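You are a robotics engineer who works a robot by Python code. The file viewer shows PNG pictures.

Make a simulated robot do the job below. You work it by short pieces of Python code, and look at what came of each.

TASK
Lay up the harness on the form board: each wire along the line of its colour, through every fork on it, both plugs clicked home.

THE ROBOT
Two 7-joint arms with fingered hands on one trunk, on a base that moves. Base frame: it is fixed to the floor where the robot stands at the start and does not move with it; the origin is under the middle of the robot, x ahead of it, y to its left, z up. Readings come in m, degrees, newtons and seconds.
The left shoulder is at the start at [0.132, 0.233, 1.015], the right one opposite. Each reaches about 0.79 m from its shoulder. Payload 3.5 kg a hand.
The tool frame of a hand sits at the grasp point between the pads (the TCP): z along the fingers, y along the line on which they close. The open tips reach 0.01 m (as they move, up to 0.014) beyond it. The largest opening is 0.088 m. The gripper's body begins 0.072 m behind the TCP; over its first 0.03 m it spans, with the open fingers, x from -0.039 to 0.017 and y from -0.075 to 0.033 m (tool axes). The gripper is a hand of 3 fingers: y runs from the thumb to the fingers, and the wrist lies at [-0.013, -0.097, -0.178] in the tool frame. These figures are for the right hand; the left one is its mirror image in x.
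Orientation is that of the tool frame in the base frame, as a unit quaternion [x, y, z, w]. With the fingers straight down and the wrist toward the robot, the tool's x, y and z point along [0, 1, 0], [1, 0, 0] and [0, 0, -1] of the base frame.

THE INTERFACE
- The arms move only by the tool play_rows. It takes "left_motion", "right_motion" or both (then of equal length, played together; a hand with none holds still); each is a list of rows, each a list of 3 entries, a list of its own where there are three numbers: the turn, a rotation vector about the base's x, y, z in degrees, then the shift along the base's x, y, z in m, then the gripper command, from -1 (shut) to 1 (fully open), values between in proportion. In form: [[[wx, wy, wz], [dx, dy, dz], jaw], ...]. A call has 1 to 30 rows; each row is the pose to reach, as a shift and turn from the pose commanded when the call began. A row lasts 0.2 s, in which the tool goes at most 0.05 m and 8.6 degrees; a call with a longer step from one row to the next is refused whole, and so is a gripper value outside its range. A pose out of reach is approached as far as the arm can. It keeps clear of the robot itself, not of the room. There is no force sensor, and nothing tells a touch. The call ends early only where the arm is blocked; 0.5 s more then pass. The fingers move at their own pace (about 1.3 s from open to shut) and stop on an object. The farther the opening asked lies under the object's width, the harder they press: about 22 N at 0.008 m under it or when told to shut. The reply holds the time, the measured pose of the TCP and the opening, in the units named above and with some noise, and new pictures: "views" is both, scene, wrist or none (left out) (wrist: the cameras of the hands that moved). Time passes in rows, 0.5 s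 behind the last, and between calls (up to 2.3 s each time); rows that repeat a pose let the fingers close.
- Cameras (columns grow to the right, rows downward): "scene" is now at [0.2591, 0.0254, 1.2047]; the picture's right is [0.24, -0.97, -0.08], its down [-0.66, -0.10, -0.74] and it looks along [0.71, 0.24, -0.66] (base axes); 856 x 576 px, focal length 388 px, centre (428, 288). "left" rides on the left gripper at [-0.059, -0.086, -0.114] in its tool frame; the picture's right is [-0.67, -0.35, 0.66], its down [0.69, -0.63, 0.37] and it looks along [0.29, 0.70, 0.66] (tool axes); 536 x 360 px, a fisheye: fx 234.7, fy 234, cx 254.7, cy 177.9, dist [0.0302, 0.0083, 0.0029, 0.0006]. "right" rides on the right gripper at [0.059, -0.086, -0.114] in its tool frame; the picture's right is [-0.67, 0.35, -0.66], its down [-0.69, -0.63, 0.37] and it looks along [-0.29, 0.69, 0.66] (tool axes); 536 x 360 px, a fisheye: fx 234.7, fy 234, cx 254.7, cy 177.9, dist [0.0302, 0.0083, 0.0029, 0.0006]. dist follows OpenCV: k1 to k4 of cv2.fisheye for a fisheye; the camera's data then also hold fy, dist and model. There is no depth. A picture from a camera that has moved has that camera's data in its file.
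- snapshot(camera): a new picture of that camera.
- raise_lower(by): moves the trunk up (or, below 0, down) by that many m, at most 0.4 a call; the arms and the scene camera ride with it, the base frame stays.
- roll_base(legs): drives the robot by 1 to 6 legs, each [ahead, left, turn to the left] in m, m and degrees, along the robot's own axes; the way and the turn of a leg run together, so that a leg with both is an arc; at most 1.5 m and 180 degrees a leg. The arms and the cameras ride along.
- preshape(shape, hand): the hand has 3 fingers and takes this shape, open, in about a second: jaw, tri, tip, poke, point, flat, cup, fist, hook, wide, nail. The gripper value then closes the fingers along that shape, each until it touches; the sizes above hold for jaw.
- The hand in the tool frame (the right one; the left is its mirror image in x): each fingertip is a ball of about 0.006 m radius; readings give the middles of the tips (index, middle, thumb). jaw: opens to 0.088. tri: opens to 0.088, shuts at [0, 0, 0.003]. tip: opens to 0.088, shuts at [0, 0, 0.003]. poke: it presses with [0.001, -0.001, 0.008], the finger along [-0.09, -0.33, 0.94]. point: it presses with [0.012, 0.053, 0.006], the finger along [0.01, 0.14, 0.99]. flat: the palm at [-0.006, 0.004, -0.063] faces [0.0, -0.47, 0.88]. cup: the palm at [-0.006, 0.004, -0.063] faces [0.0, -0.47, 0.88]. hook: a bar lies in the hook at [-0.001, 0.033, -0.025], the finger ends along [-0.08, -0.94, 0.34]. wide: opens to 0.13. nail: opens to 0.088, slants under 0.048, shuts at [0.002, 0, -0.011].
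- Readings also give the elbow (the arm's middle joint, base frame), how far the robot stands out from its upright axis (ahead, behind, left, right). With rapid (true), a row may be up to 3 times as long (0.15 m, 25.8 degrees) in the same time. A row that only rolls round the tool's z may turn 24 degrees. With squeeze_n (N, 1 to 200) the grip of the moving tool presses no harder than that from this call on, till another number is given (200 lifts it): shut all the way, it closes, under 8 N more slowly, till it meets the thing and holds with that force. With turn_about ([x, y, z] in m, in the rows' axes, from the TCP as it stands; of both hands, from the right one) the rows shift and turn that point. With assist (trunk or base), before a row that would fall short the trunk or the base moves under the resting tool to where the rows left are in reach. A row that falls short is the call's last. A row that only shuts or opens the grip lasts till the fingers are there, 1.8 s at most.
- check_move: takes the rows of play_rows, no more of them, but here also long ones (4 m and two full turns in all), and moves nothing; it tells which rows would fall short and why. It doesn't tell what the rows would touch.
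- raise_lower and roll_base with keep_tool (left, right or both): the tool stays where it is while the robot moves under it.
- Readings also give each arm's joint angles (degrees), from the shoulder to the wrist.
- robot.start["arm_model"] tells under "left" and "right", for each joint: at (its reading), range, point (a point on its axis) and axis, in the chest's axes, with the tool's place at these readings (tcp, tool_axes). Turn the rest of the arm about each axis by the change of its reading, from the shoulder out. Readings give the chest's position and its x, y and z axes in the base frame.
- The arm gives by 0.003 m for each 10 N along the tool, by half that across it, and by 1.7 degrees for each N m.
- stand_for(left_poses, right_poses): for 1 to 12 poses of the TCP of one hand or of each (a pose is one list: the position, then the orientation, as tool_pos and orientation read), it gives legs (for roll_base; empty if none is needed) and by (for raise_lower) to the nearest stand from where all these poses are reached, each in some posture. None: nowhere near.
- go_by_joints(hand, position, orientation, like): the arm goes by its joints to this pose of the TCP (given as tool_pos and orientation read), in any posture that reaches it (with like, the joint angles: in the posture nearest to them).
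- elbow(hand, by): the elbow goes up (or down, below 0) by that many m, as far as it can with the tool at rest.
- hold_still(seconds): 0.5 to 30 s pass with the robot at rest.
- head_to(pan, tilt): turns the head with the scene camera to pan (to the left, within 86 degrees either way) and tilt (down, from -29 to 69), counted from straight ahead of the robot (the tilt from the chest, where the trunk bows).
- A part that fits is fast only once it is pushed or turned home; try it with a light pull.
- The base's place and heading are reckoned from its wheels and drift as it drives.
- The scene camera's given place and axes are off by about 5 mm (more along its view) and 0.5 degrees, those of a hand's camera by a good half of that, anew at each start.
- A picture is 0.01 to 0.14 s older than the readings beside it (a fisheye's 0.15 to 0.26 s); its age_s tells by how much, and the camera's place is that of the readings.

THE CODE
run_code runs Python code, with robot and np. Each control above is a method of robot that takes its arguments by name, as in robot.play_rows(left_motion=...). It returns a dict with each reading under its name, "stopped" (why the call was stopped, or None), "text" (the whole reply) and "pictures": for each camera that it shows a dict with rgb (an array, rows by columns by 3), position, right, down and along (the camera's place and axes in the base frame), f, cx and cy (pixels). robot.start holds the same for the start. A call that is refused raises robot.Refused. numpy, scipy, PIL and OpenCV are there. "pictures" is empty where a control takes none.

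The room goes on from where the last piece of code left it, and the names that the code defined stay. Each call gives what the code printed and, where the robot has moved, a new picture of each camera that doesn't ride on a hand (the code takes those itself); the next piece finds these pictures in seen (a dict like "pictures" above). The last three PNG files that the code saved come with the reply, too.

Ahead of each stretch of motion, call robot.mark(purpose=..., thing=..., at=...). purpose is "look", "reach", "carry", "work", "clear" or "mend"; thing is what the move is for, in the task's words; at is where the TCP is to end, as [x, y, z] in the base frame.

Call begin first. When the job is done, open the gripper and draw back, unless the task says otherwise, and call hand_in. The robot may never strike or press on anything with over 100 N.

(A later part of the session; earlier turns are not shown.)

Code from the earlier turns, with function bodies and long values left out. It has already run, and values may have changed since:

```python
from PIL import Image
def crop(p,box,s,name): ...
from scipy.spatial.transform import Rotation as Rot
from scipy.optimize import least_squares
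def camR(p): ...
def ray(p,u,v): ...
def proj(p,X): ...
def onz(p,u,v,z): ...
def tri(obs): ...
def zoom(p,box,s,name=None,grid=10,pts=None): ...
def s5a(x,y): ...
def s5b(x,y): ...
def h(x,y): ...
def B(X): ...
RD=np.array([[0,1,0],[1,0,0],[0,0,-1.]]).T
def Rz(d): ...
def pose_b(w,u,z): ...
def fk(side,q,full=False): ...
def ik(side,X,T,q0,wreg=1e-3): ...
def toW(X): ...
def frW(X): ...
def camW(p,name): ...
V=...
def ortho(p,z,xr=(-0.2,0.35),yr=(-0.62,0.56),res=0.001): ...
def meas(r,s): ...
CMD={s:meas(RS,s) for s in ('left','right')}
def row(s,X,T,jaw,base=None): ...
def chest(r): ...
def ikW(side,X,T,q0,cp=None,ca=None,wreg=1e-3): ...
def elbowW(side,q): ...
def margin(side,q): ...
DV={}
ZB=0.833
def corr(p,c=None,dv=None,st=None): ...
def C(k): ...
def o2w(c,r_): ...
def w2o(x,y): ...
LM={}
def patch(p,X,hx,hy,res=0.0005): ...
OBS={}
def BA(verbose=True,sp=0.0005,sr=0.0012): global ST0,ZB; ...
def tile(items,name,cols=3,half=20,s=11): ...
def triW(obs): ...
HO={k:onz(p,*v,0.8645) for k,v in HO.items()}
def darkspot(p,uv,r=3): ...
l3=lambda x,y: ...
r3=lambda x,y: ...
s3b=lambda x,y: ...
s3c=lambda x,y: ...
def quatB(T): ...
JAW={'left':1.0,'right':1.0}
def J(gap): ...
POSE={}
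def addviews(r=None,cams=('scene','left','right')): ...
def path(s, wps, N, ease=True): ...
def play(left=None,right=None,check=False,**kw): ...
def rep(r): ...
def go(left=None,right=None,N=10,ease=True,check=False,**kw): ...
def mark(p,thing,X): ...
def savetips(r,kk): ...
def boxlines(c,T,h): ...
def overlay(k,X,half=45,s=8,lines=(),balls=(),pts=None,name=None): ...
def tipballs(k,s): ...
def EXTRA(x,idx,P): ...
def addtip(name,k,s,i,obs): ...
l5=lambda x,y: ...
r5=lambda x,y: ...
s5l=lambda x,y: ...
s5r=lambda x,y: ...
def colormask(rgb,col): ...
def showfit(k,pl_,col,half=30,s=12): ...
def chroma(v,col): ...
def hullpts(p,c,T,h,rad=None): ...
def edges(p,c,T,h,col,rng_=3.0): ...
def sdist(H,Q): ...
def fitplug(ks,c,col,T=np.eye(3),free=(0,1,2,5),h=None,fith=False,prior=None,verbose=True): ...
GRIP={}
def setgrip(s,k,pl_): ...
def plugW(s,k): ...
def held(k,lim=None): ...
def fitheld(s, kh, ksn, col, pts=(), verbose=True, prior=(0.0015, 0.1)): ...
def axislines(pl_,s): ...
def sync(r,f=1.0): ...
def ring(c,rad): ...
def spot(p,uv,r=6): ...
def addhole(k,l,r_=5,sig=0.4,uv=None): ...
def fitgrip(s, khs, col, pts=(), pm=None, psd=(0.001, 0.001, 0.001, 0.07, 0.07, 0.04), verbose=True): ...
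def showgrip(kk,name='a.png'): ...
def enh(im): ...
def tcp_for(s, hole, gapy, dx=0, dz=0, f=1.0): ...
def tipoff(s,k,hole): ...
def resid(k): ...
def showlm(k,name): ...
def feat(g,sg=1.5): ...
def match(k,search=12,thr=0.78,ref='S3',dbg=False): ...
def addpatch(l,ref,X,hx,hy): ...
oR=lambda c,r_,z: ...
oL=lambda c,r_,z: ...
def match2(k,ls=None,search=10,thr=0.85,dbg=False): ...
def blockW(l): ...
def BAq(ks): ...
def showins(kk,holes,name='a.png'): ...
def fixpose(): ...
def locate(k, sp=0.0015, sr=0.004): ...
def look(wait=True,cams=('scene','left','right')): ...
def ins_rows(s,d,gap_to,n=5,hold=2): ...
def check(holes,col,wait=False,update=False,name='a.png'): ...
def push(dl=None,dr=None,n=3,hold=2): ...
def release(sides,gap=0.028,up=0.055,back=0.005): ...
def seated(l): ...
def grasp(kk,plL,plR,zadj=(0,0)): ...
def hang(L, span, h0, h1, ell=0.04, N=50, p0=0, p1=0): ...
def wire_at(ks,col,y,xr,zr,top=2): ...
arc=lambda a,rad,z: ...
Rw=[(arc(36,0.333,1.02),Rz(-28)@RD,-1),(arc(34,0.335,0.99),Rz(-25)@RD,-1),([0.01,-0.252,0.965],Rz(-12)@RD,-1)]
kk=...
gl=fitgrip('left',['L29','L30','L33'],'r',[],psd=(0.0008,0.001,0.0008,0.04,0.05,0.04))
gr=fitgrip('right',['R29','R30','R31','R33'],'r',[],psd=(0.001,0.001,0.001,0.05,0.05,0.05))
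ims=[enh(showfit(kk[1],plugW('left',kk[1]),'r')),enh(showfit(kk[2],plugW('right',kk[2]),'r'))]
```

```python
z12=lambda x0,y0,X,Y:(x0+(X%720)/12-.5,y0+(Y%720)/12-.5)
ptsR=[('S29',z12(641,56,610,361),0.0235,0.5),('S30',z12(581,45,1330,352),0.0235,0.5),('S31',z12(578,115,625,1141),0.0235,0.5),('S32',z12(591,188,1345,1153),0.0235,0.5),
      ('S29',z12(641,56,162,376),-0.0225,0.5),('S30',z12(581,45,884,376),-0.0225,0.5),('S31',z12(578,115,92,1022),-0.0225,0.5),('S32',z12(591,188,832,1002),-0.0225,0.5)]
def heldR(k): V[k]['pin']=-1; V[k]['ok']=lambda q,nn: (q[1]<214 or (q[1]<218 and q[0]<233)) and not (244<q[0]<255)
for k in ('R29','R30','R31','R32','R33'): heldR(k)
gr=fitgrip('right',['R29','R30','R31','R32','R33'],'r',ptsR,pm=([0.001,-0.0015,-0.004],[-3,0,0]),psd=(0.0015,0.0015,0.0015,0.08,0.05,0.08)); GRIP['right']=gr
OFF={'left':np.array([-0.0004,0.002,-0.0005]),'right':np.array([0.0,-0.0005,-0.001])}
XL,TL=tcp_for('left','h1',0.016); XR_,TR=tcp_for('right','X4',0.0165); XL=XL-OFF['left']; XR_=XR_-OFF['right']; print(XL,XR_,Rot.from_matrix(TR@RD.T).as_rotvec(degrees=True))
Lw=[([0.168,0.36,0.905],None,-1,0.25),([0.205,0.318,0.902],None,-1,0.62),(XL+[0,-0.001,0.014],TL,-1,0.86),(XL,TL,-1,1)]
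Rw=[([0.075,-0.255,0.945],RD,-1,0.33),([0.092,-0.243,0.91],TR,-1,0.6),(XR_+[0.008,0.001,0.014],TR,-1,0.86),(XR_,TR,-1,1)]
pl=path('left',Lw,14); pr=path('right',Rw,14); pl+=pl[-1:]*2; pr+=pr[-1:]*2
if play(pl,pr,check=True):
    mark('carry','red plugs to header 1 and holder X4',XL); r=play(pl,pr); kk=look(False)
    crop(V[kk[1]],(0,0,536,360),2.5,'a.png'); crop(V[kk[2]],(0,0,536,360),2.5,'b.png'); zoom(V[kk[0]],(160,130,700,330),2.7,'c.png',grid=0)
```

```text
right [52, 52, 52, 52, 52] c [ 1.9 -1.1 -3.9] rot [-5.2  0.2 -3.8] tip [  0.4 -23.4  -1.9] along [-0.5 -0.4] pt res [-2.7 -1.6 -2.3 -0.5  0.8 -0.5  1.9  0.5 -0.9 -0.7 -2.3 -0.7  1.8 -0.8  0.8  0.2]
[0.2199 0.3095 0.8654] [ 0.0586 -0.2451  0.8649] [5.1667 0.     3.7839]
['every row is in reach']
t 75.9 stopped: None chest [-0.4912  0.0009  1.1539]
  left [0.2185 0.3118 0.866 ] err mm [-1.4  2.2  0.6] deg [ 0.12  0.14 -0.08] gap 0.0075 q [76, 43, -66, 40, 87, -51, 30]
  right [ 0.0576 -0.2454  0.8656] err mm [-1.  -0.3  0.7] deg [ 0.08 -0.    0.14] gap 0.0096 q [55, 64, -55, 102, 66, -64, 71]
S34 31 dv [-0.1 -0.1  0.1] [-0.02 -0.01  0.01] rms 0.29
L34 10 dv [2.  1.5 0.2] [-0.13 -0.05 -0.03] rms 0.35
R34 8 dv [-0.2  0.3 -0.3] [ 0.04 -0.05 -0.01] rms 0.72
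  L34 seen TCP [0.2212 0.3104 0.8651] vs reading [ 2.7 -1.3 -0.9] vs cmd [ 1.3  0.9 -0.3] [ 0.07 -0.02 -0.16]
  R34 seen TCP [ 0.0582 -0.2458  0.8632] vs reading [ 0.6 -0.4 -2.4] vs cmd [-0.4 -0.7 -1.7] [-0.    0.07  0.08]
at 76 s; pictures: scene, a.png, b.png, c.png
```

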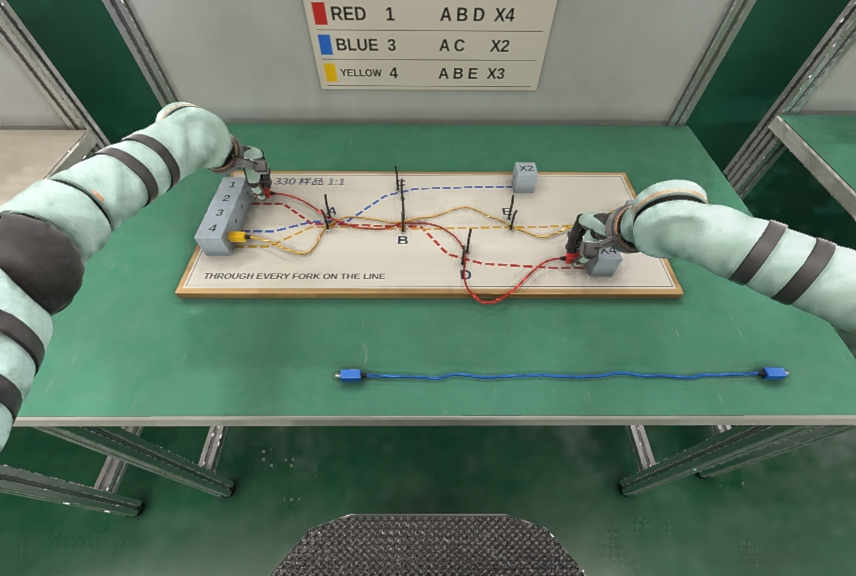

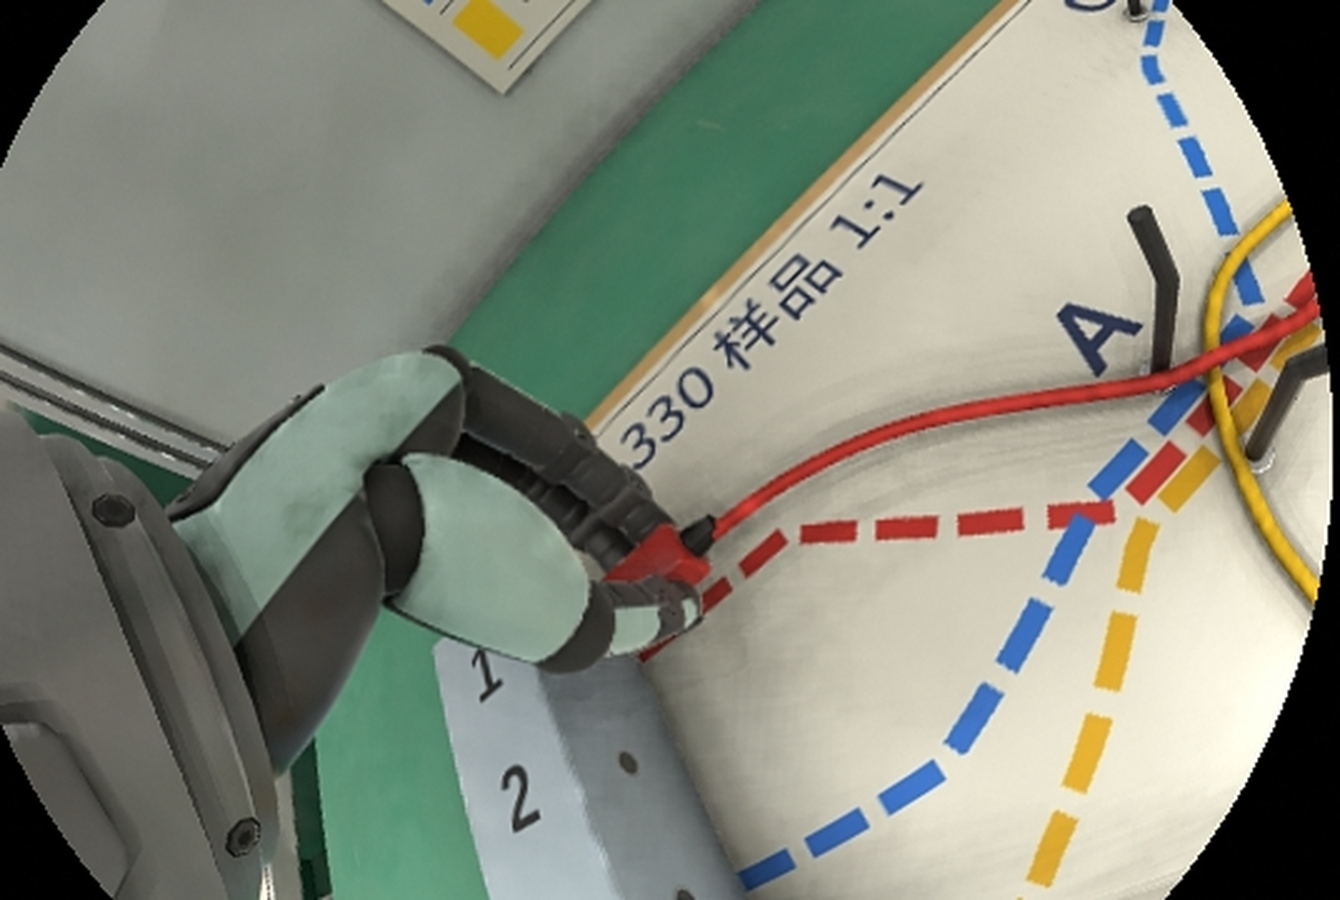

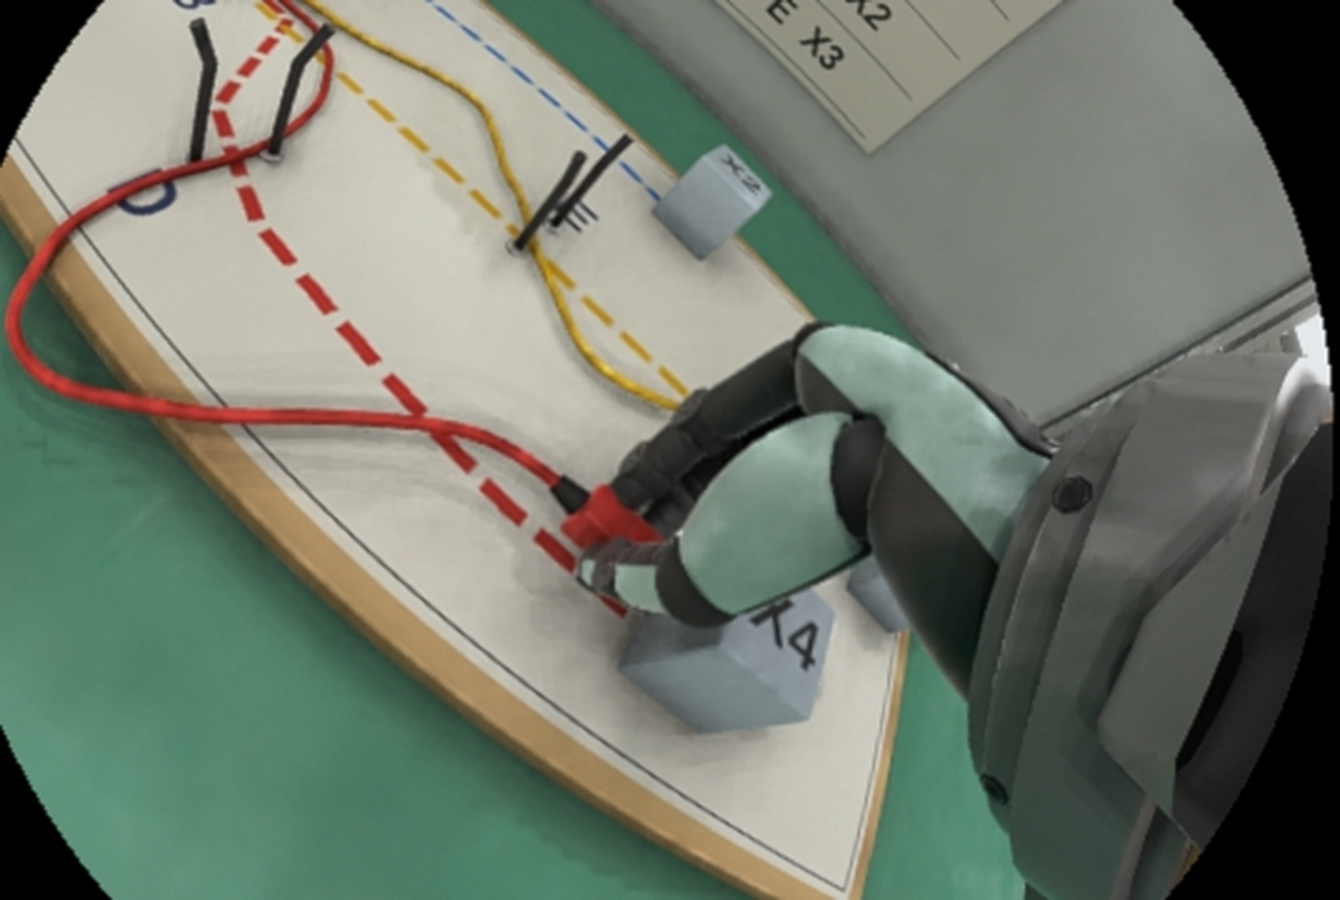

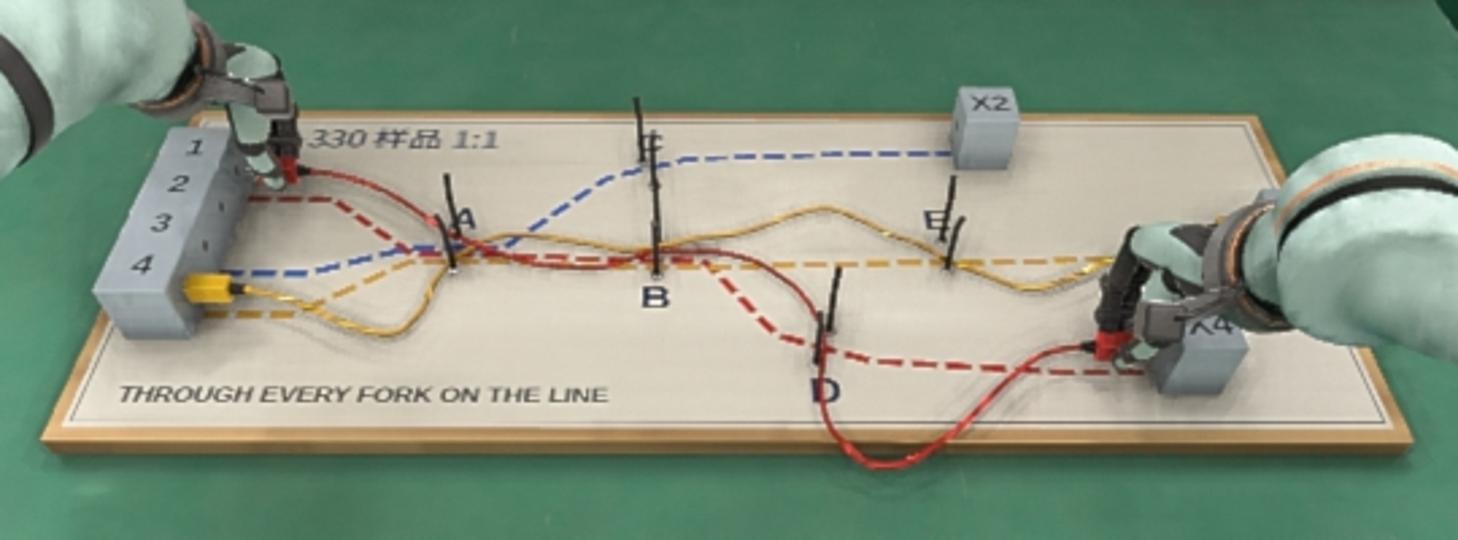

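```python
for i,l in enumerate(('h4','h3','h2','h1')): HO[l]=LM[l]=np.array([0.1055+0.0381*i,0.3450,0.8605])
HO['X4']=LM['X4']=np.array([0.0605,-0.2760,0.8604]); HO['X2']=LM['X2']=np.array([0.2747,-0.1750,0.8605])
def relocate(k,sp=0.002,sr=0.004,drop=1.2):
    for it in range(2):
        ls=[l for (q,l) in OBS if q==k]; P=np.array([LM[l] for l in ls]); o=np.array([OBS[(k,l)] for l in ls])
        f=lambda x:np.r_[((np.atleast_2d(proj(corr(V[k],dv=x*0.001),P))-o[:,:2])/o[:,2:]).ravel(),x*0.001/np.array([sp]*3+[sr]*3)]
        s=least_squares(f,np.zeros(6),loss='soft_l1',f_scale=1.0); DV[k]=s.x*0.001
        for l,d in resid(k).items():
            if it==0 and np.hypot(*d)>drop and l[0]=='b': OBS.pop((k,l))
    fixpose(); print(k,np.round(DV[k][:3]*1000,1),np.round(np.degrees(DV[k][3:]),2),resid(k),POSE[k][0])
addhole(kk[1],'h2',6,0.25); relocate(kk[1]); relocate(kk[2])
held(kk[1],229); heldR(kk[2])
gl=fitgrip('left',[kk[1]],'r',[],psd=(0.0005,0.001,0.0005,0.02,0.03,0.02)); gr=fitgrip('right',[kk[2]],'r',[],psd=(0.0005,0.001,0.0005,0.02,0.03,0.02))
GRIP['left']=gl; GRIP['right']=gr
dl=tipoff('left',kk[1],'h1'); dr=tipoff('right',kk[2],'X4'); showins(kk,('h1','X4'))
Image.fromarray(np.hstack([overlay(kk[1],[0.19,0.35,0.865],60,6,boxlines(*blockW('H'))+ring(HO['h2'],.003)+ring(HO['h3'],.003)),overlay(kk[2],blockW('X4')[0],45,8,boxlines(*blockW('X4')))])).save('b.png')
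```

```text
L34 h2 [250.9 304.8] [-0.3 -0.1]
L34 [1.9 1.5 0.2] [-0.14 -0.07 -0.02] {'b10': [0.0, -0.0], 'b11': [0.0, 0.3], 'b12': [0.0, -0.1], 'b13': [-0.1, -0.3], 'b15': [-0.1, 0.1], 'b16': [-0.1, 0.0], 'b18': [0.0, -0.1], 'p1': [0.0, -0.2], 'p2': [-0.0, 0.0], 'bA': [-0.1, 0.0], 'h2': [0.2, 0.1]} [0.2212 0.3104 0.8651]
R34 [-0.2  0.3 -0.3] [ 0.04 -0.05 -0.01] {'b21': [-0.0, -0.0], 'b23': [-0.1, -0.1], 'b32': [-0.2, -0.1], 'pX4b': [-0.1, -0.0], 'pX2': [0.0, -0.0], 'by1': [0.0, 0.1], 'by3': [0.5, 0.6], 'br1': [0.0, -0.1]} [ 0.0582 -0.2458  0.8632]
left [74] c [-0.3  3.9 -4. ] rot [0.5 0.9 0.4] tip [-0.5 26.4 -3.8] along [] pt res []
right [51] c [ 1.9 -1.  -4. ] rot [-5.1  0.  -4.1] tip [  0.3 -23.4  -2. ] along [] pt res []
left tip - hole mm [ 0.9 -8.2  0.6] face gap 17.7 plug rot [0.1 0.8 0.3]
right tip - hole mm [-0.5  7.2 -1.3] face gap 16.7 plug rot [ 0.1  0.1 -0.2]
at 76 s; pictures: a.png, b.png
```

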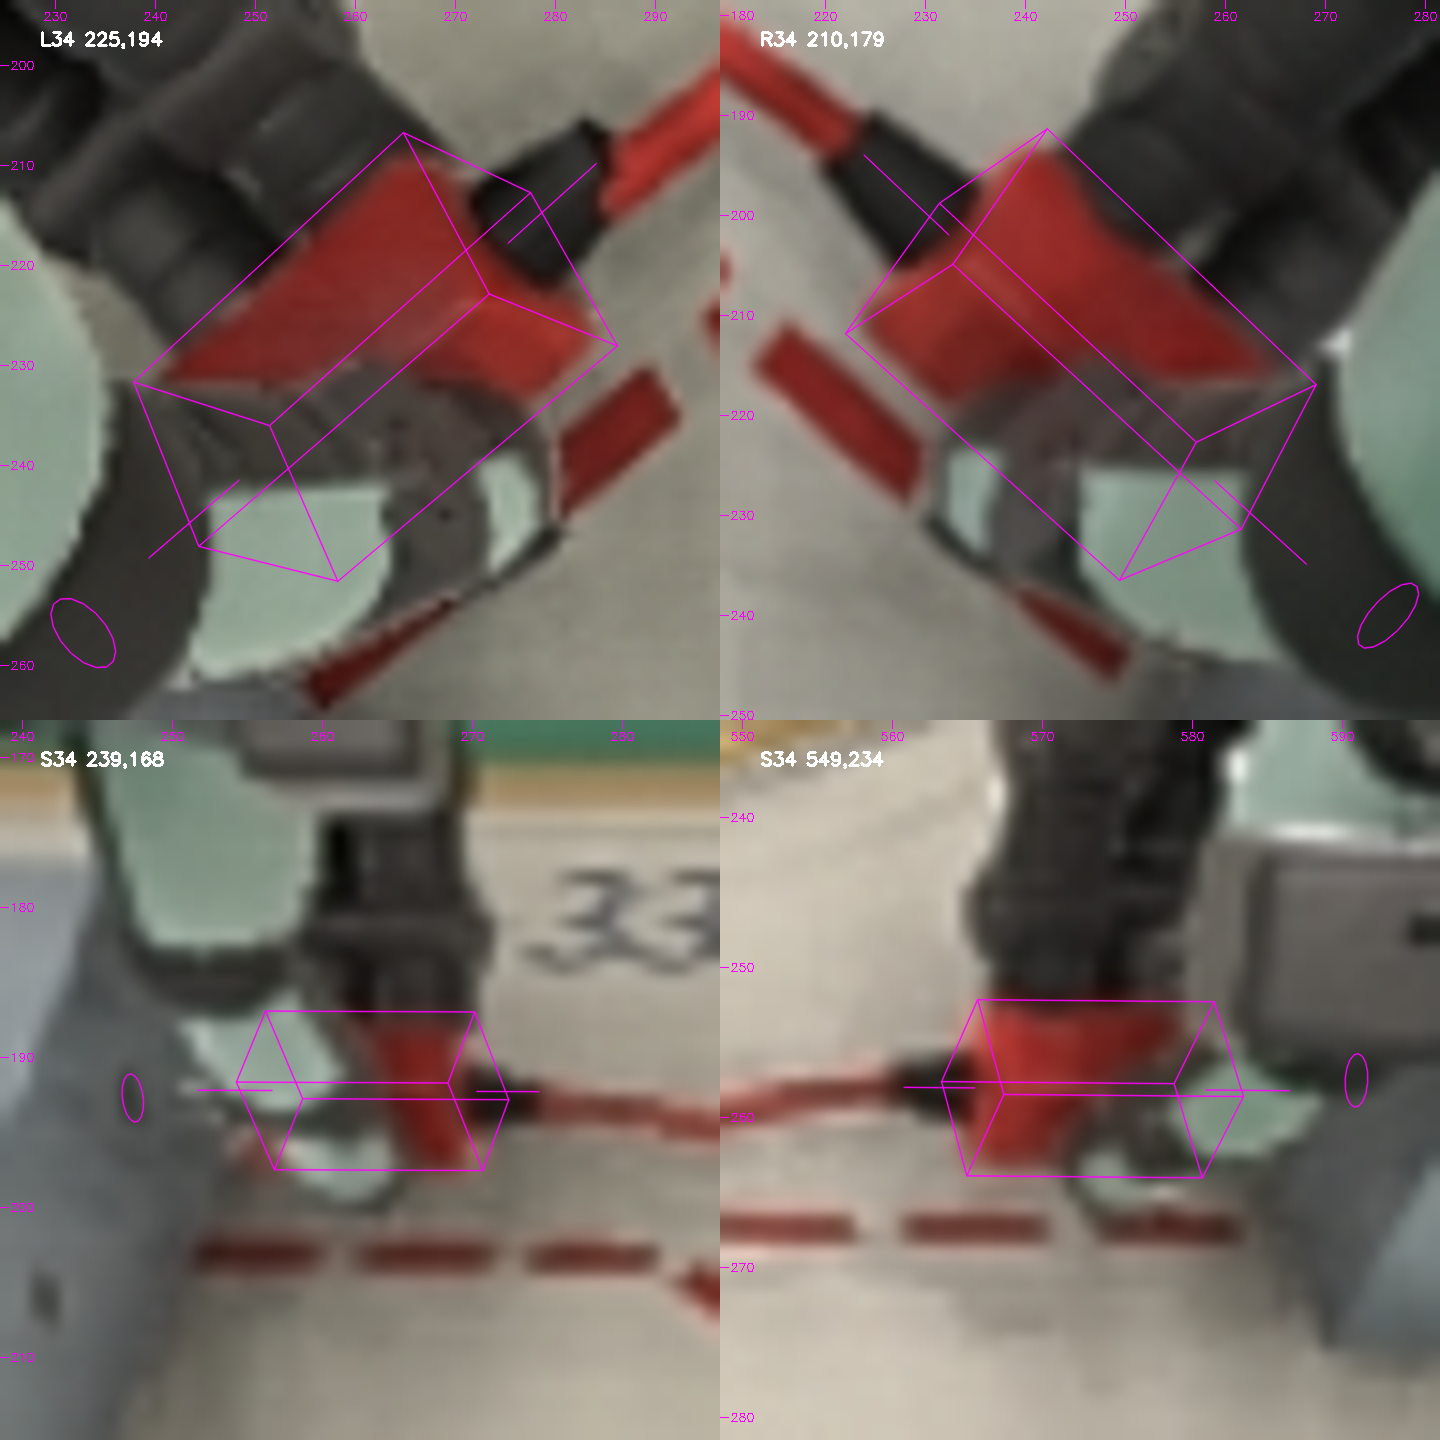

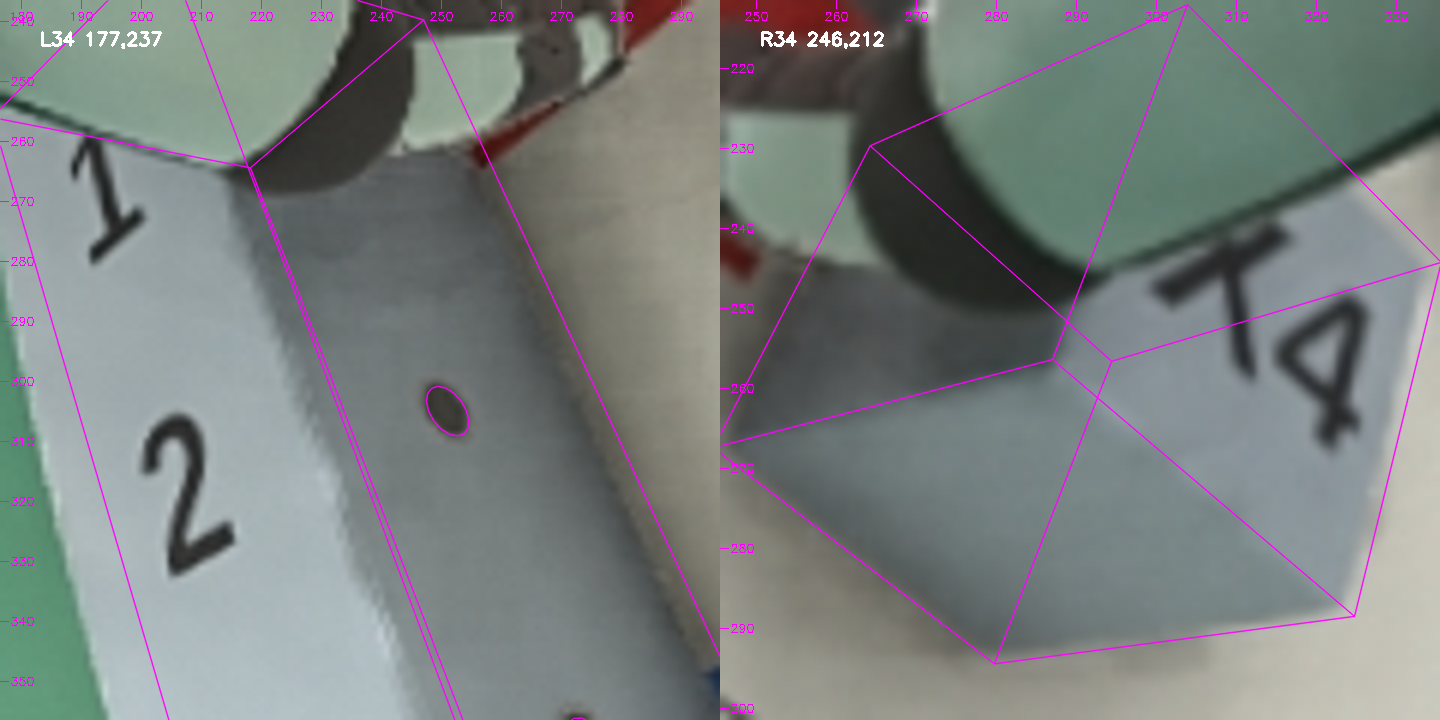

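```python
def check(holes,col,wait=False,name='a.png',extra=None):
    kk=look(wait); out={}
    for s,k,hole in (('left',kk[1],holes[0]),('right',kk[2],holes[1])):
        if hole is None: continue
        (HELD[s])(k); g0=GRIP[s]; g=fitgrip(s,[k],col,[],psd=(0.001,0.003,0.001,0.04,0.03,0.04),verbose=False)
        print(' ',s,'in-hand shift mm',np.round(RD@(g[0]-g0[0])*1000,1),'deg',np.round(Rot.from_matrix(RD@g[1]@g0[1].T@RD.T).as_rotvec(degrees=True),1))
        GRIP[s]=g; out[s]=tipoff(s,k,hole); out[s+'_g']=g0
    showins(kk,holes,name)
    for s in ('left','right'):
        if s in out: GRIP[s]=out[s+'_g']
    return kk,out
HELD={'left':lambda k:held(k,229),'right':heldR}
mark('work','red plugs into header 1 and holder X4',CMD['left'][0]+[0,0.017,0])
r=play(ins_rows('left',dl,3.5,n=6),ins_rows('right',dr,3.5,n=6),squeeze_n=13); print(r['left_fingertips'],r['right_fingertips'])
kk,o=check(('h1','X4'),'r')
```

```text
t 77.6 stopped: None chest [-0.4913 -0.0003  1.1529]
  left [0.2184 0.3234 0.8649] err mm [-0.5 -0.3  0.1] deg [-0.07  0.01 -0.3 ] gap 0.0077 q [75, 43, -65, 39, 88, -51, 27]
  right [ 0.0587 -0.2563  0.8651] err mm [-0.3  2.  -1.1] deg [0.11 0.15 0.24] gap 0.0086 q [54, 66, -54, 102, 67, -62, 69]
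[[-0.0056, 0.0085, 0.0032], [0.0092, 0.011, 0.0047], [-0.0011, -0.0107, 0.0029]] [[0.0063, 0.0075, 0.0035], [-0.0081, 0.0086, 0.0028], [0.001, -0.0102, 0.0028]]
S35 33 dv [-0.3 -0.   0. ] [-0.03 -0.02  0.01] rms 0.27
L35 7 dv [ 0.5  0.7 -1.1] [-0.04 -0.1   0.04] rms 0.24
R35 8 dv [-0.6  0.6 -0.2] [ 0.03 -0.01 -0.03] rms 0.36
  L35 seen TCP [0.2188 0.3228 0.8639] vs reading [ 0.3 -0.7 -1. ] vs cmd [-0.2 -1.  -0.9] [-0.09 -0.03 -0.35]
  R35 seen TCP [ 0.0585 -0.2571  0.8643] vs reading [-0.2 -0.8 -0.8] vs cmd [-0.5  1.2 -2. ] [0.31 0.06 0.22]
  left in-hand shift mm [ 0.7 -0.6  0.1] deg [ 2.2 -0.  -1.9]
left tip - hole mm [0.  3.5 0.2] face gap 6.0 plug rot [ 2.1  0.7 -1.8]
  right in-hand shift mm [-0.   1.5 -0.2] deg [-0.6  0.1  1.3]
right tip - hole mm [ 0.3 -2.5 -0.1] face gap 7.0 plug rot [-0.2 -0.   1.2]
at 78 s; pictures: scene, a.png
```

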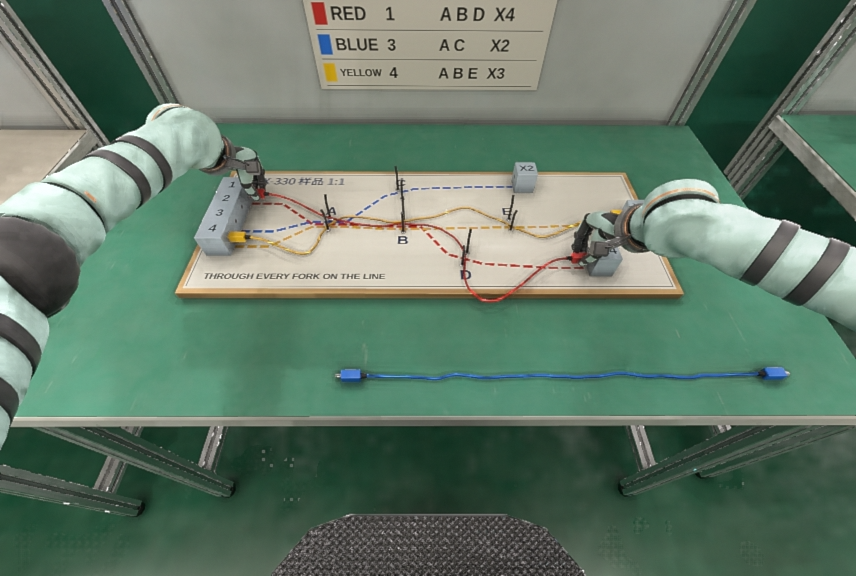

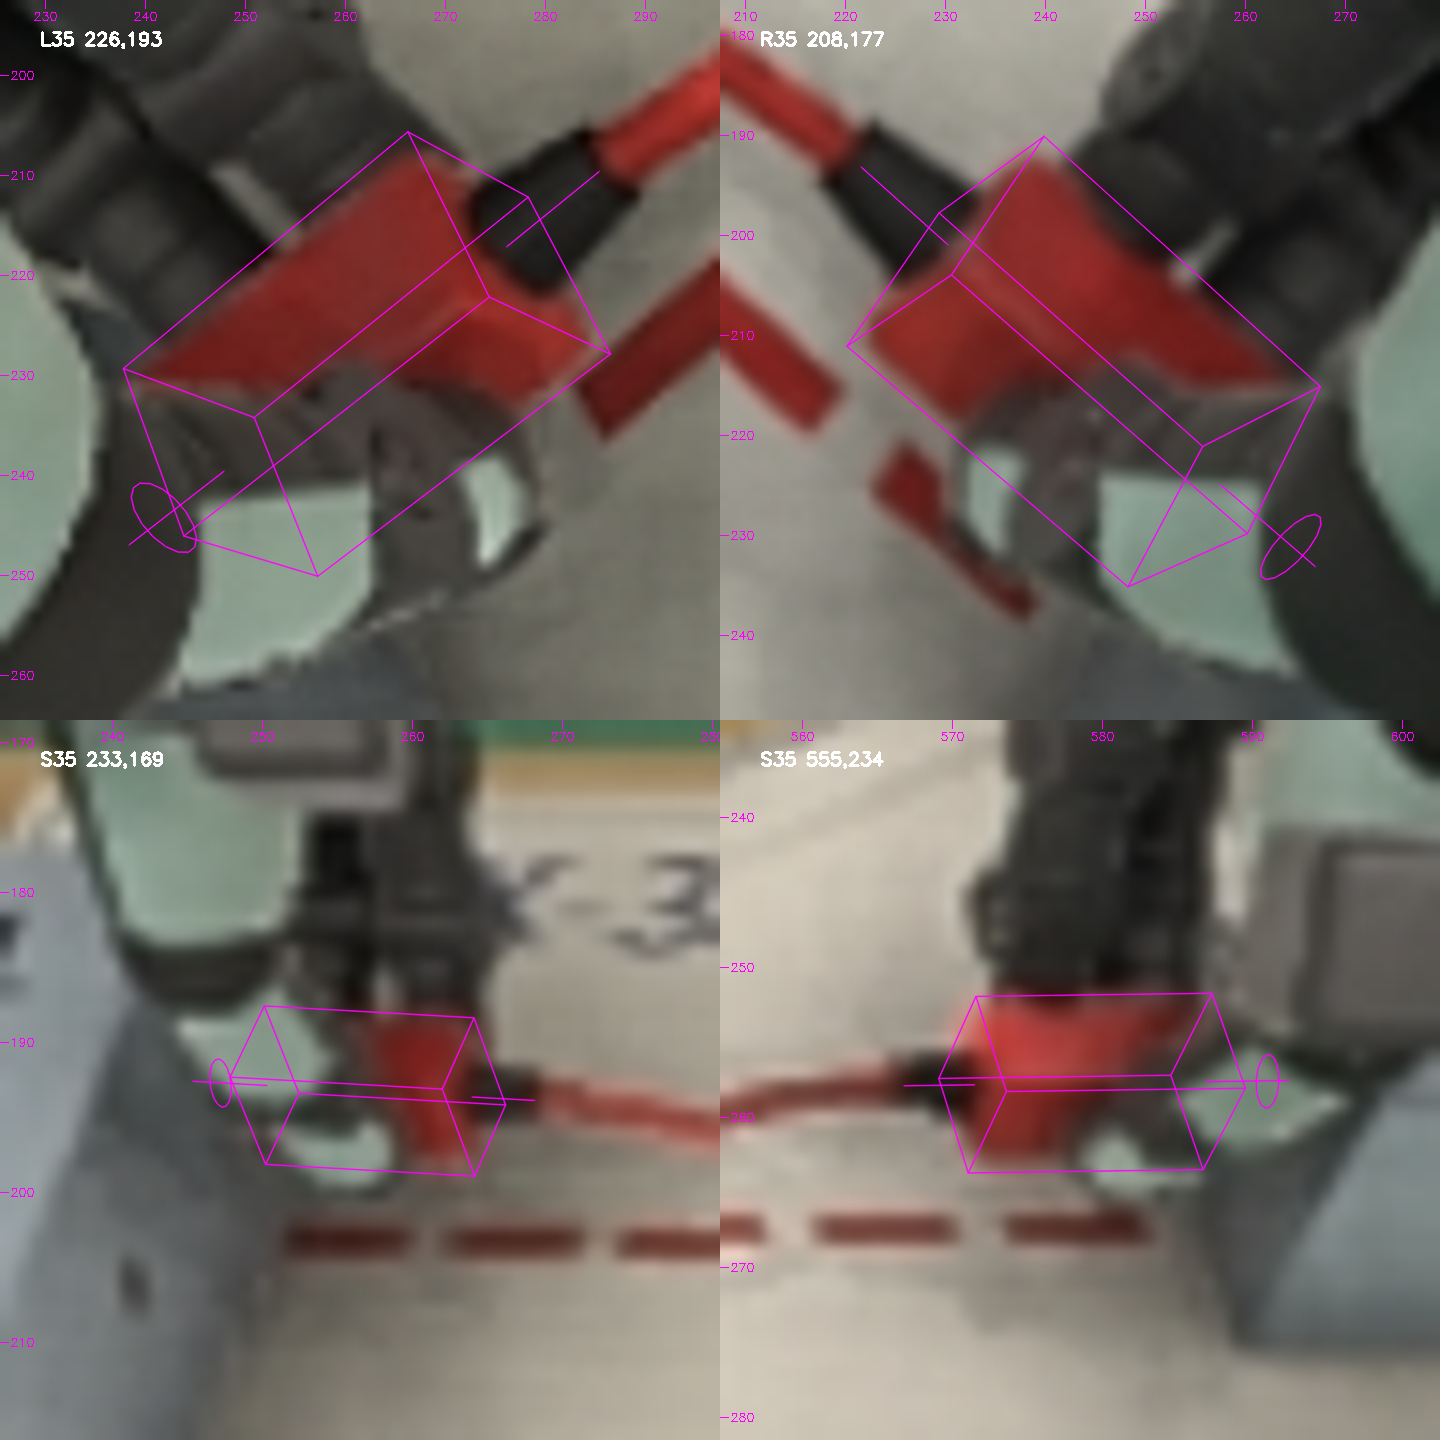

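```python
def push(dl=None,dr=None,n=3,hold=2,lead=0,**kw):
    P={}
    for s,d in (('left',dl),('right',dr)):
        if d is None: P[s]=None; continue
        X0,T0=CMD[s]; P[s]=[(X0+np.array(d)/1000*np.clip((i-lead)/n,0.02,1),T0,JAW[s]) for i in range(1,lead+n+hold+1)]
    r=play(P['left'],P['right'],**kw); print('  ',r['left_fingertips'],r['right_fingertips']); return r
r=push([0,8,0],[0,-9,0],n=4,lead=1,squeeze_n=19); kk,o=check(('h1','X4'),'r')
```

```text
t 79.3 stopped: None chest [-0.489   0.0008  1.1536]
  left [0.2196 0.3295 0.8656] err mm [ 0.7 -2.3  0.8] deg [-0.23  0.03 -0.39] gap 0.0082 q [75, 43, -64, 38, 90, -51, 25]
  right [ 0.0586 -0.2638  0.8642] err mm [-0.4  3.5 -2. ] deg [0.34 0.04 0.4 ] gap 0.007 q [54, 67, -54, 101, 68, -61, 68]
   [[-0.0051, 0.0101, 0.0029], [0.0082, 0.0098, 0.0027], [-0.002, -0.0117, 0.0021]] [[0.0031, 0.0094, 0.0027], [-0.0081, 0.0086, 0.0028], [0.0024, -0.0082, 0.0003]]
S36 33 dv [-0.3 -0.1 -0. ] [-0.02 -0.02  0.01] rms 0.2
L36 8 dv [ 0.4  0.7 -1. ] [ 0.01 -0.09  0.03] rms 0.44
R36 9 dv [-0.7  0.  -0. ] [ 0.08 -0.07 -0.  ] rms 0.37
  L36 seen TCP [0.2203 0.3297 0.8637] vs reading [ 0.7  0.3 -1.9] vs cmd [ 1.3 -2.  -1.2] [-0.23 -0.03 -0.41]
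  R36 seen TCP [ 0.0591 -0.2637  0.8645] vs reading [0.5 0.1 0.3] vs cmd [ 0.   3.6 -1.7] [0.3  0.07 0.43]
  left in-hand shift mm [ 1.  -1.8  0.3] deg [0.4 0.1 1.3]
left tip - hole mm [ 0.7  9.2 -0.5] face gap 0.3 plug rot [0.1 0.9 1.3]
  right in-hand shift mm [ 1.1  4.  -0.1] deg [ 1.  -0.5 -2.6]
right tip - hole mm [ 0.4 -6.6 -0.3] face gap 2.9 plug rot [ 1.4 -0.1 -2.4]
at 79 s; pictures: scene, a.png
```

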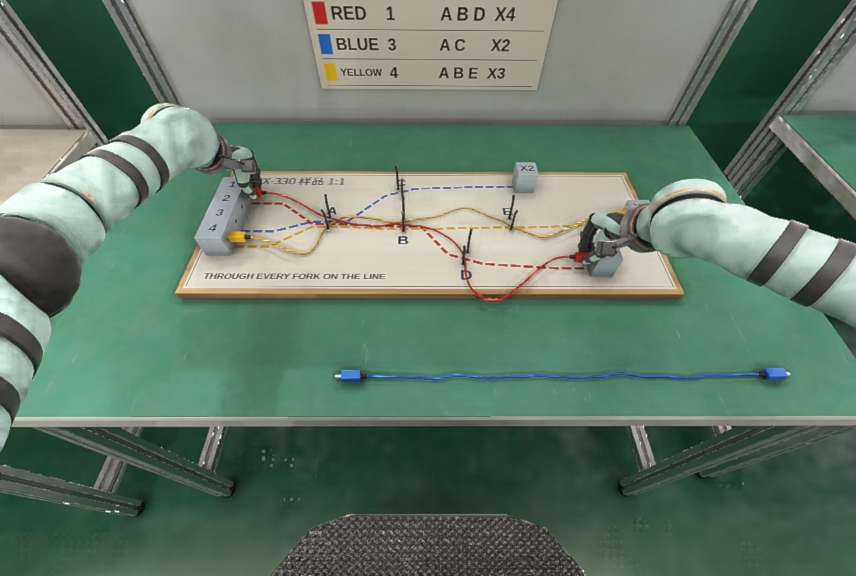

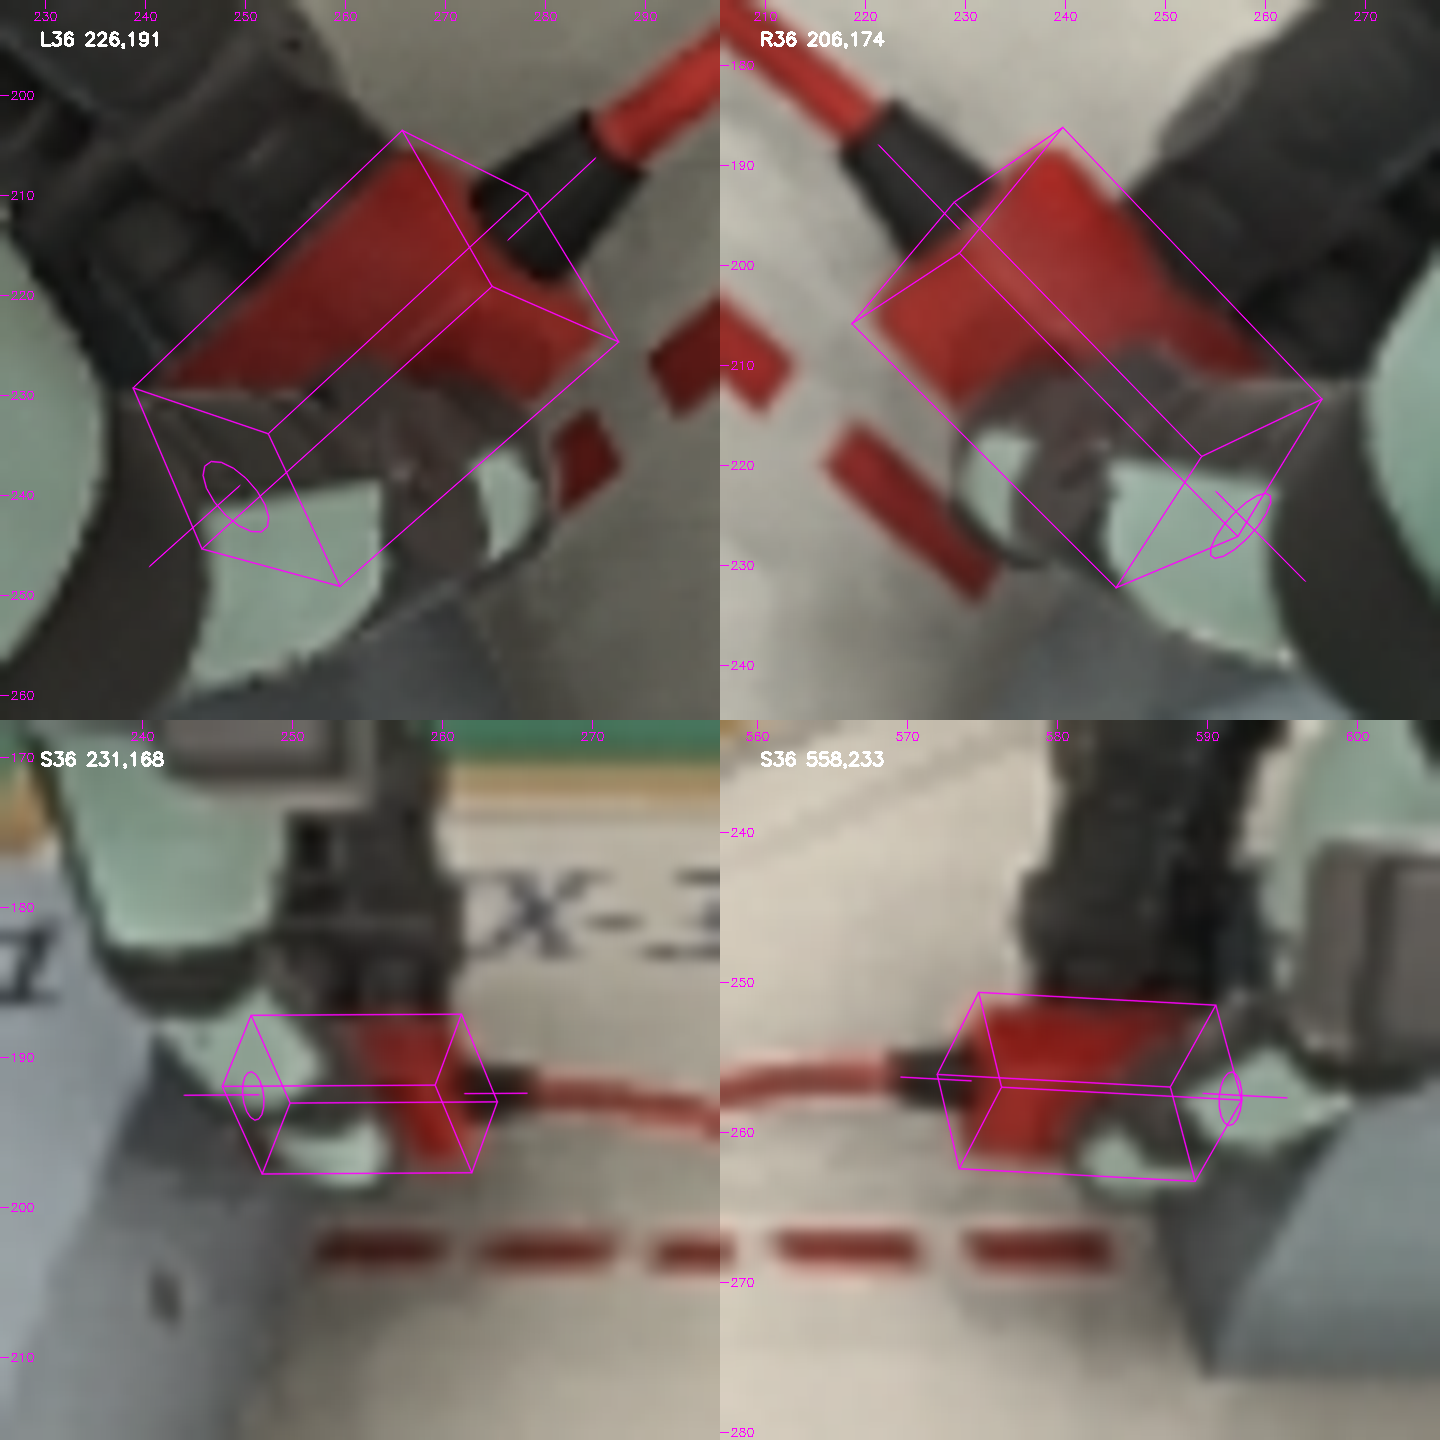

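```python
XR0,TR0=CMD['right']; XL0,TL0=CMD['left']; g=np.array([0.0612,-0.2558,0.8650])
pr=[(XR0+[0,0.004,0],TR0,-1),(XR0+[0,0.004,0],TR0,J(0.026)),((XR0+[0,0.004,0]+g)/2,Rot.from_rotvec(Rot.from_matrix(TR0@RD.T).as_rotvec()/2).as_matrix()@RD,J(0.026)),(g,RD,J(0.026)),(g,RD,J(0.026)),(g,RD,J(0.026))]
pl=[(XL0+[0,0.0012,0],TL0,-1)]+[(XL0+[0,0.0025,0],TL0,-1)]*5
mark('mend','red wire, holder plug',g); r=play(pl,pr); print(r['left_fingertips'],r['right_fingertips'])
kk,o=check(('h1',None),'r'); V[kk[2]]['pin']=-1; V[kk[2]]['ok']=lambda q,nn: q[1]<222
f_=fitplug([kk[2]],[0.0605,-0.260,0.8604],'r',free=(0,1,3,4,5),prior=[.001,.004,.001,.05,.1,.05,1,1,1]); print('gap',(f_[0][1]-0.013-HO['X4'][1])*1000,'plug - TCP',np.round((f_[0]-POSE[kk[2]][0])*1000,1))
Image.fromarray(np.hstack([enh(overlay(kk[2],f_[0],45,8,balls=tipballs(kk[2],'right'),lines=boxlines(*f_))),enh(showfit(kk[2],f_,'r'))])).save('b.png')
```

```text
t 81.7 stopped: None chest [-0.4908 -0.0009  1.1536]
  left [0.2196 0.3316 0.8642] err mm [ 0.6 -2.7 -0.6] deg [-0.13  0.1  -0.24] gap 0.0083 q [75, 43, -64, 38, 90, -51, 24]
  right [ 0.0591 -0.2543  0.8633] err mm [-2.1  1.5 -1.7] deg [-0.07  0.09  0.21] gap 0.026 q [56, 63, -56, 103, 64, -73, 78]
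[[-0.0083, 0.0091, 0.0027], [0.0081, 0.0116, 0.0028], [-0.0011, -0.0112, 0.0019]] [[0.0054, 0.0185, 0.0046], [-0.0088, 0.0189, 0.0043], [0.0006, -0.0201, 0.002]]
S37 31 dv [-0.3 -0.1 -0.1] [-0.02 -0.03  0.01] rms 0.32
L37 7 dv [ 0.  -0.8  0. ] [-0.07 -0.1  -0.12] rms 0.29
R37 9 dv [-1.3 -0.6 -1.3] [0.02 0.03 0.04] rms 0.36
  L37 seen TCP [0.2199 0.3297 0.8637] vs reading [ 0.3 -1.9 -0.5] vs cmd [ 0.9 -4.6 -1.1] [-0.17  0.01 -0.46]
  R37 seen TCP [ 0.0596 -0.2559  0.8631] vs reading [ 0.5 -1.6 -0.2] vs cmd [-1.6 -0.1 -1.9] [-0.05  0.09  0.13]
  left in-hand shift mm [ 1.2 -1.8  0.2] deg [0.1 0.2 1.4]
left tip - hole mm [ 0.4  9.3 -0.7] face gap 0.2 plug rot [-0.1  1.1  1.3]
['R37'] [83] c [ 0.0605 -0.26    0.8604] rot [1.2 3.2 2.1] h [0.007  0.0133 0.007 ] rms 0.46
gap 2.975277617148109 plug - TCP [ 0.9 -4.2 -2.7]
at 82 s; pictures: scene, a.png, b.png
```

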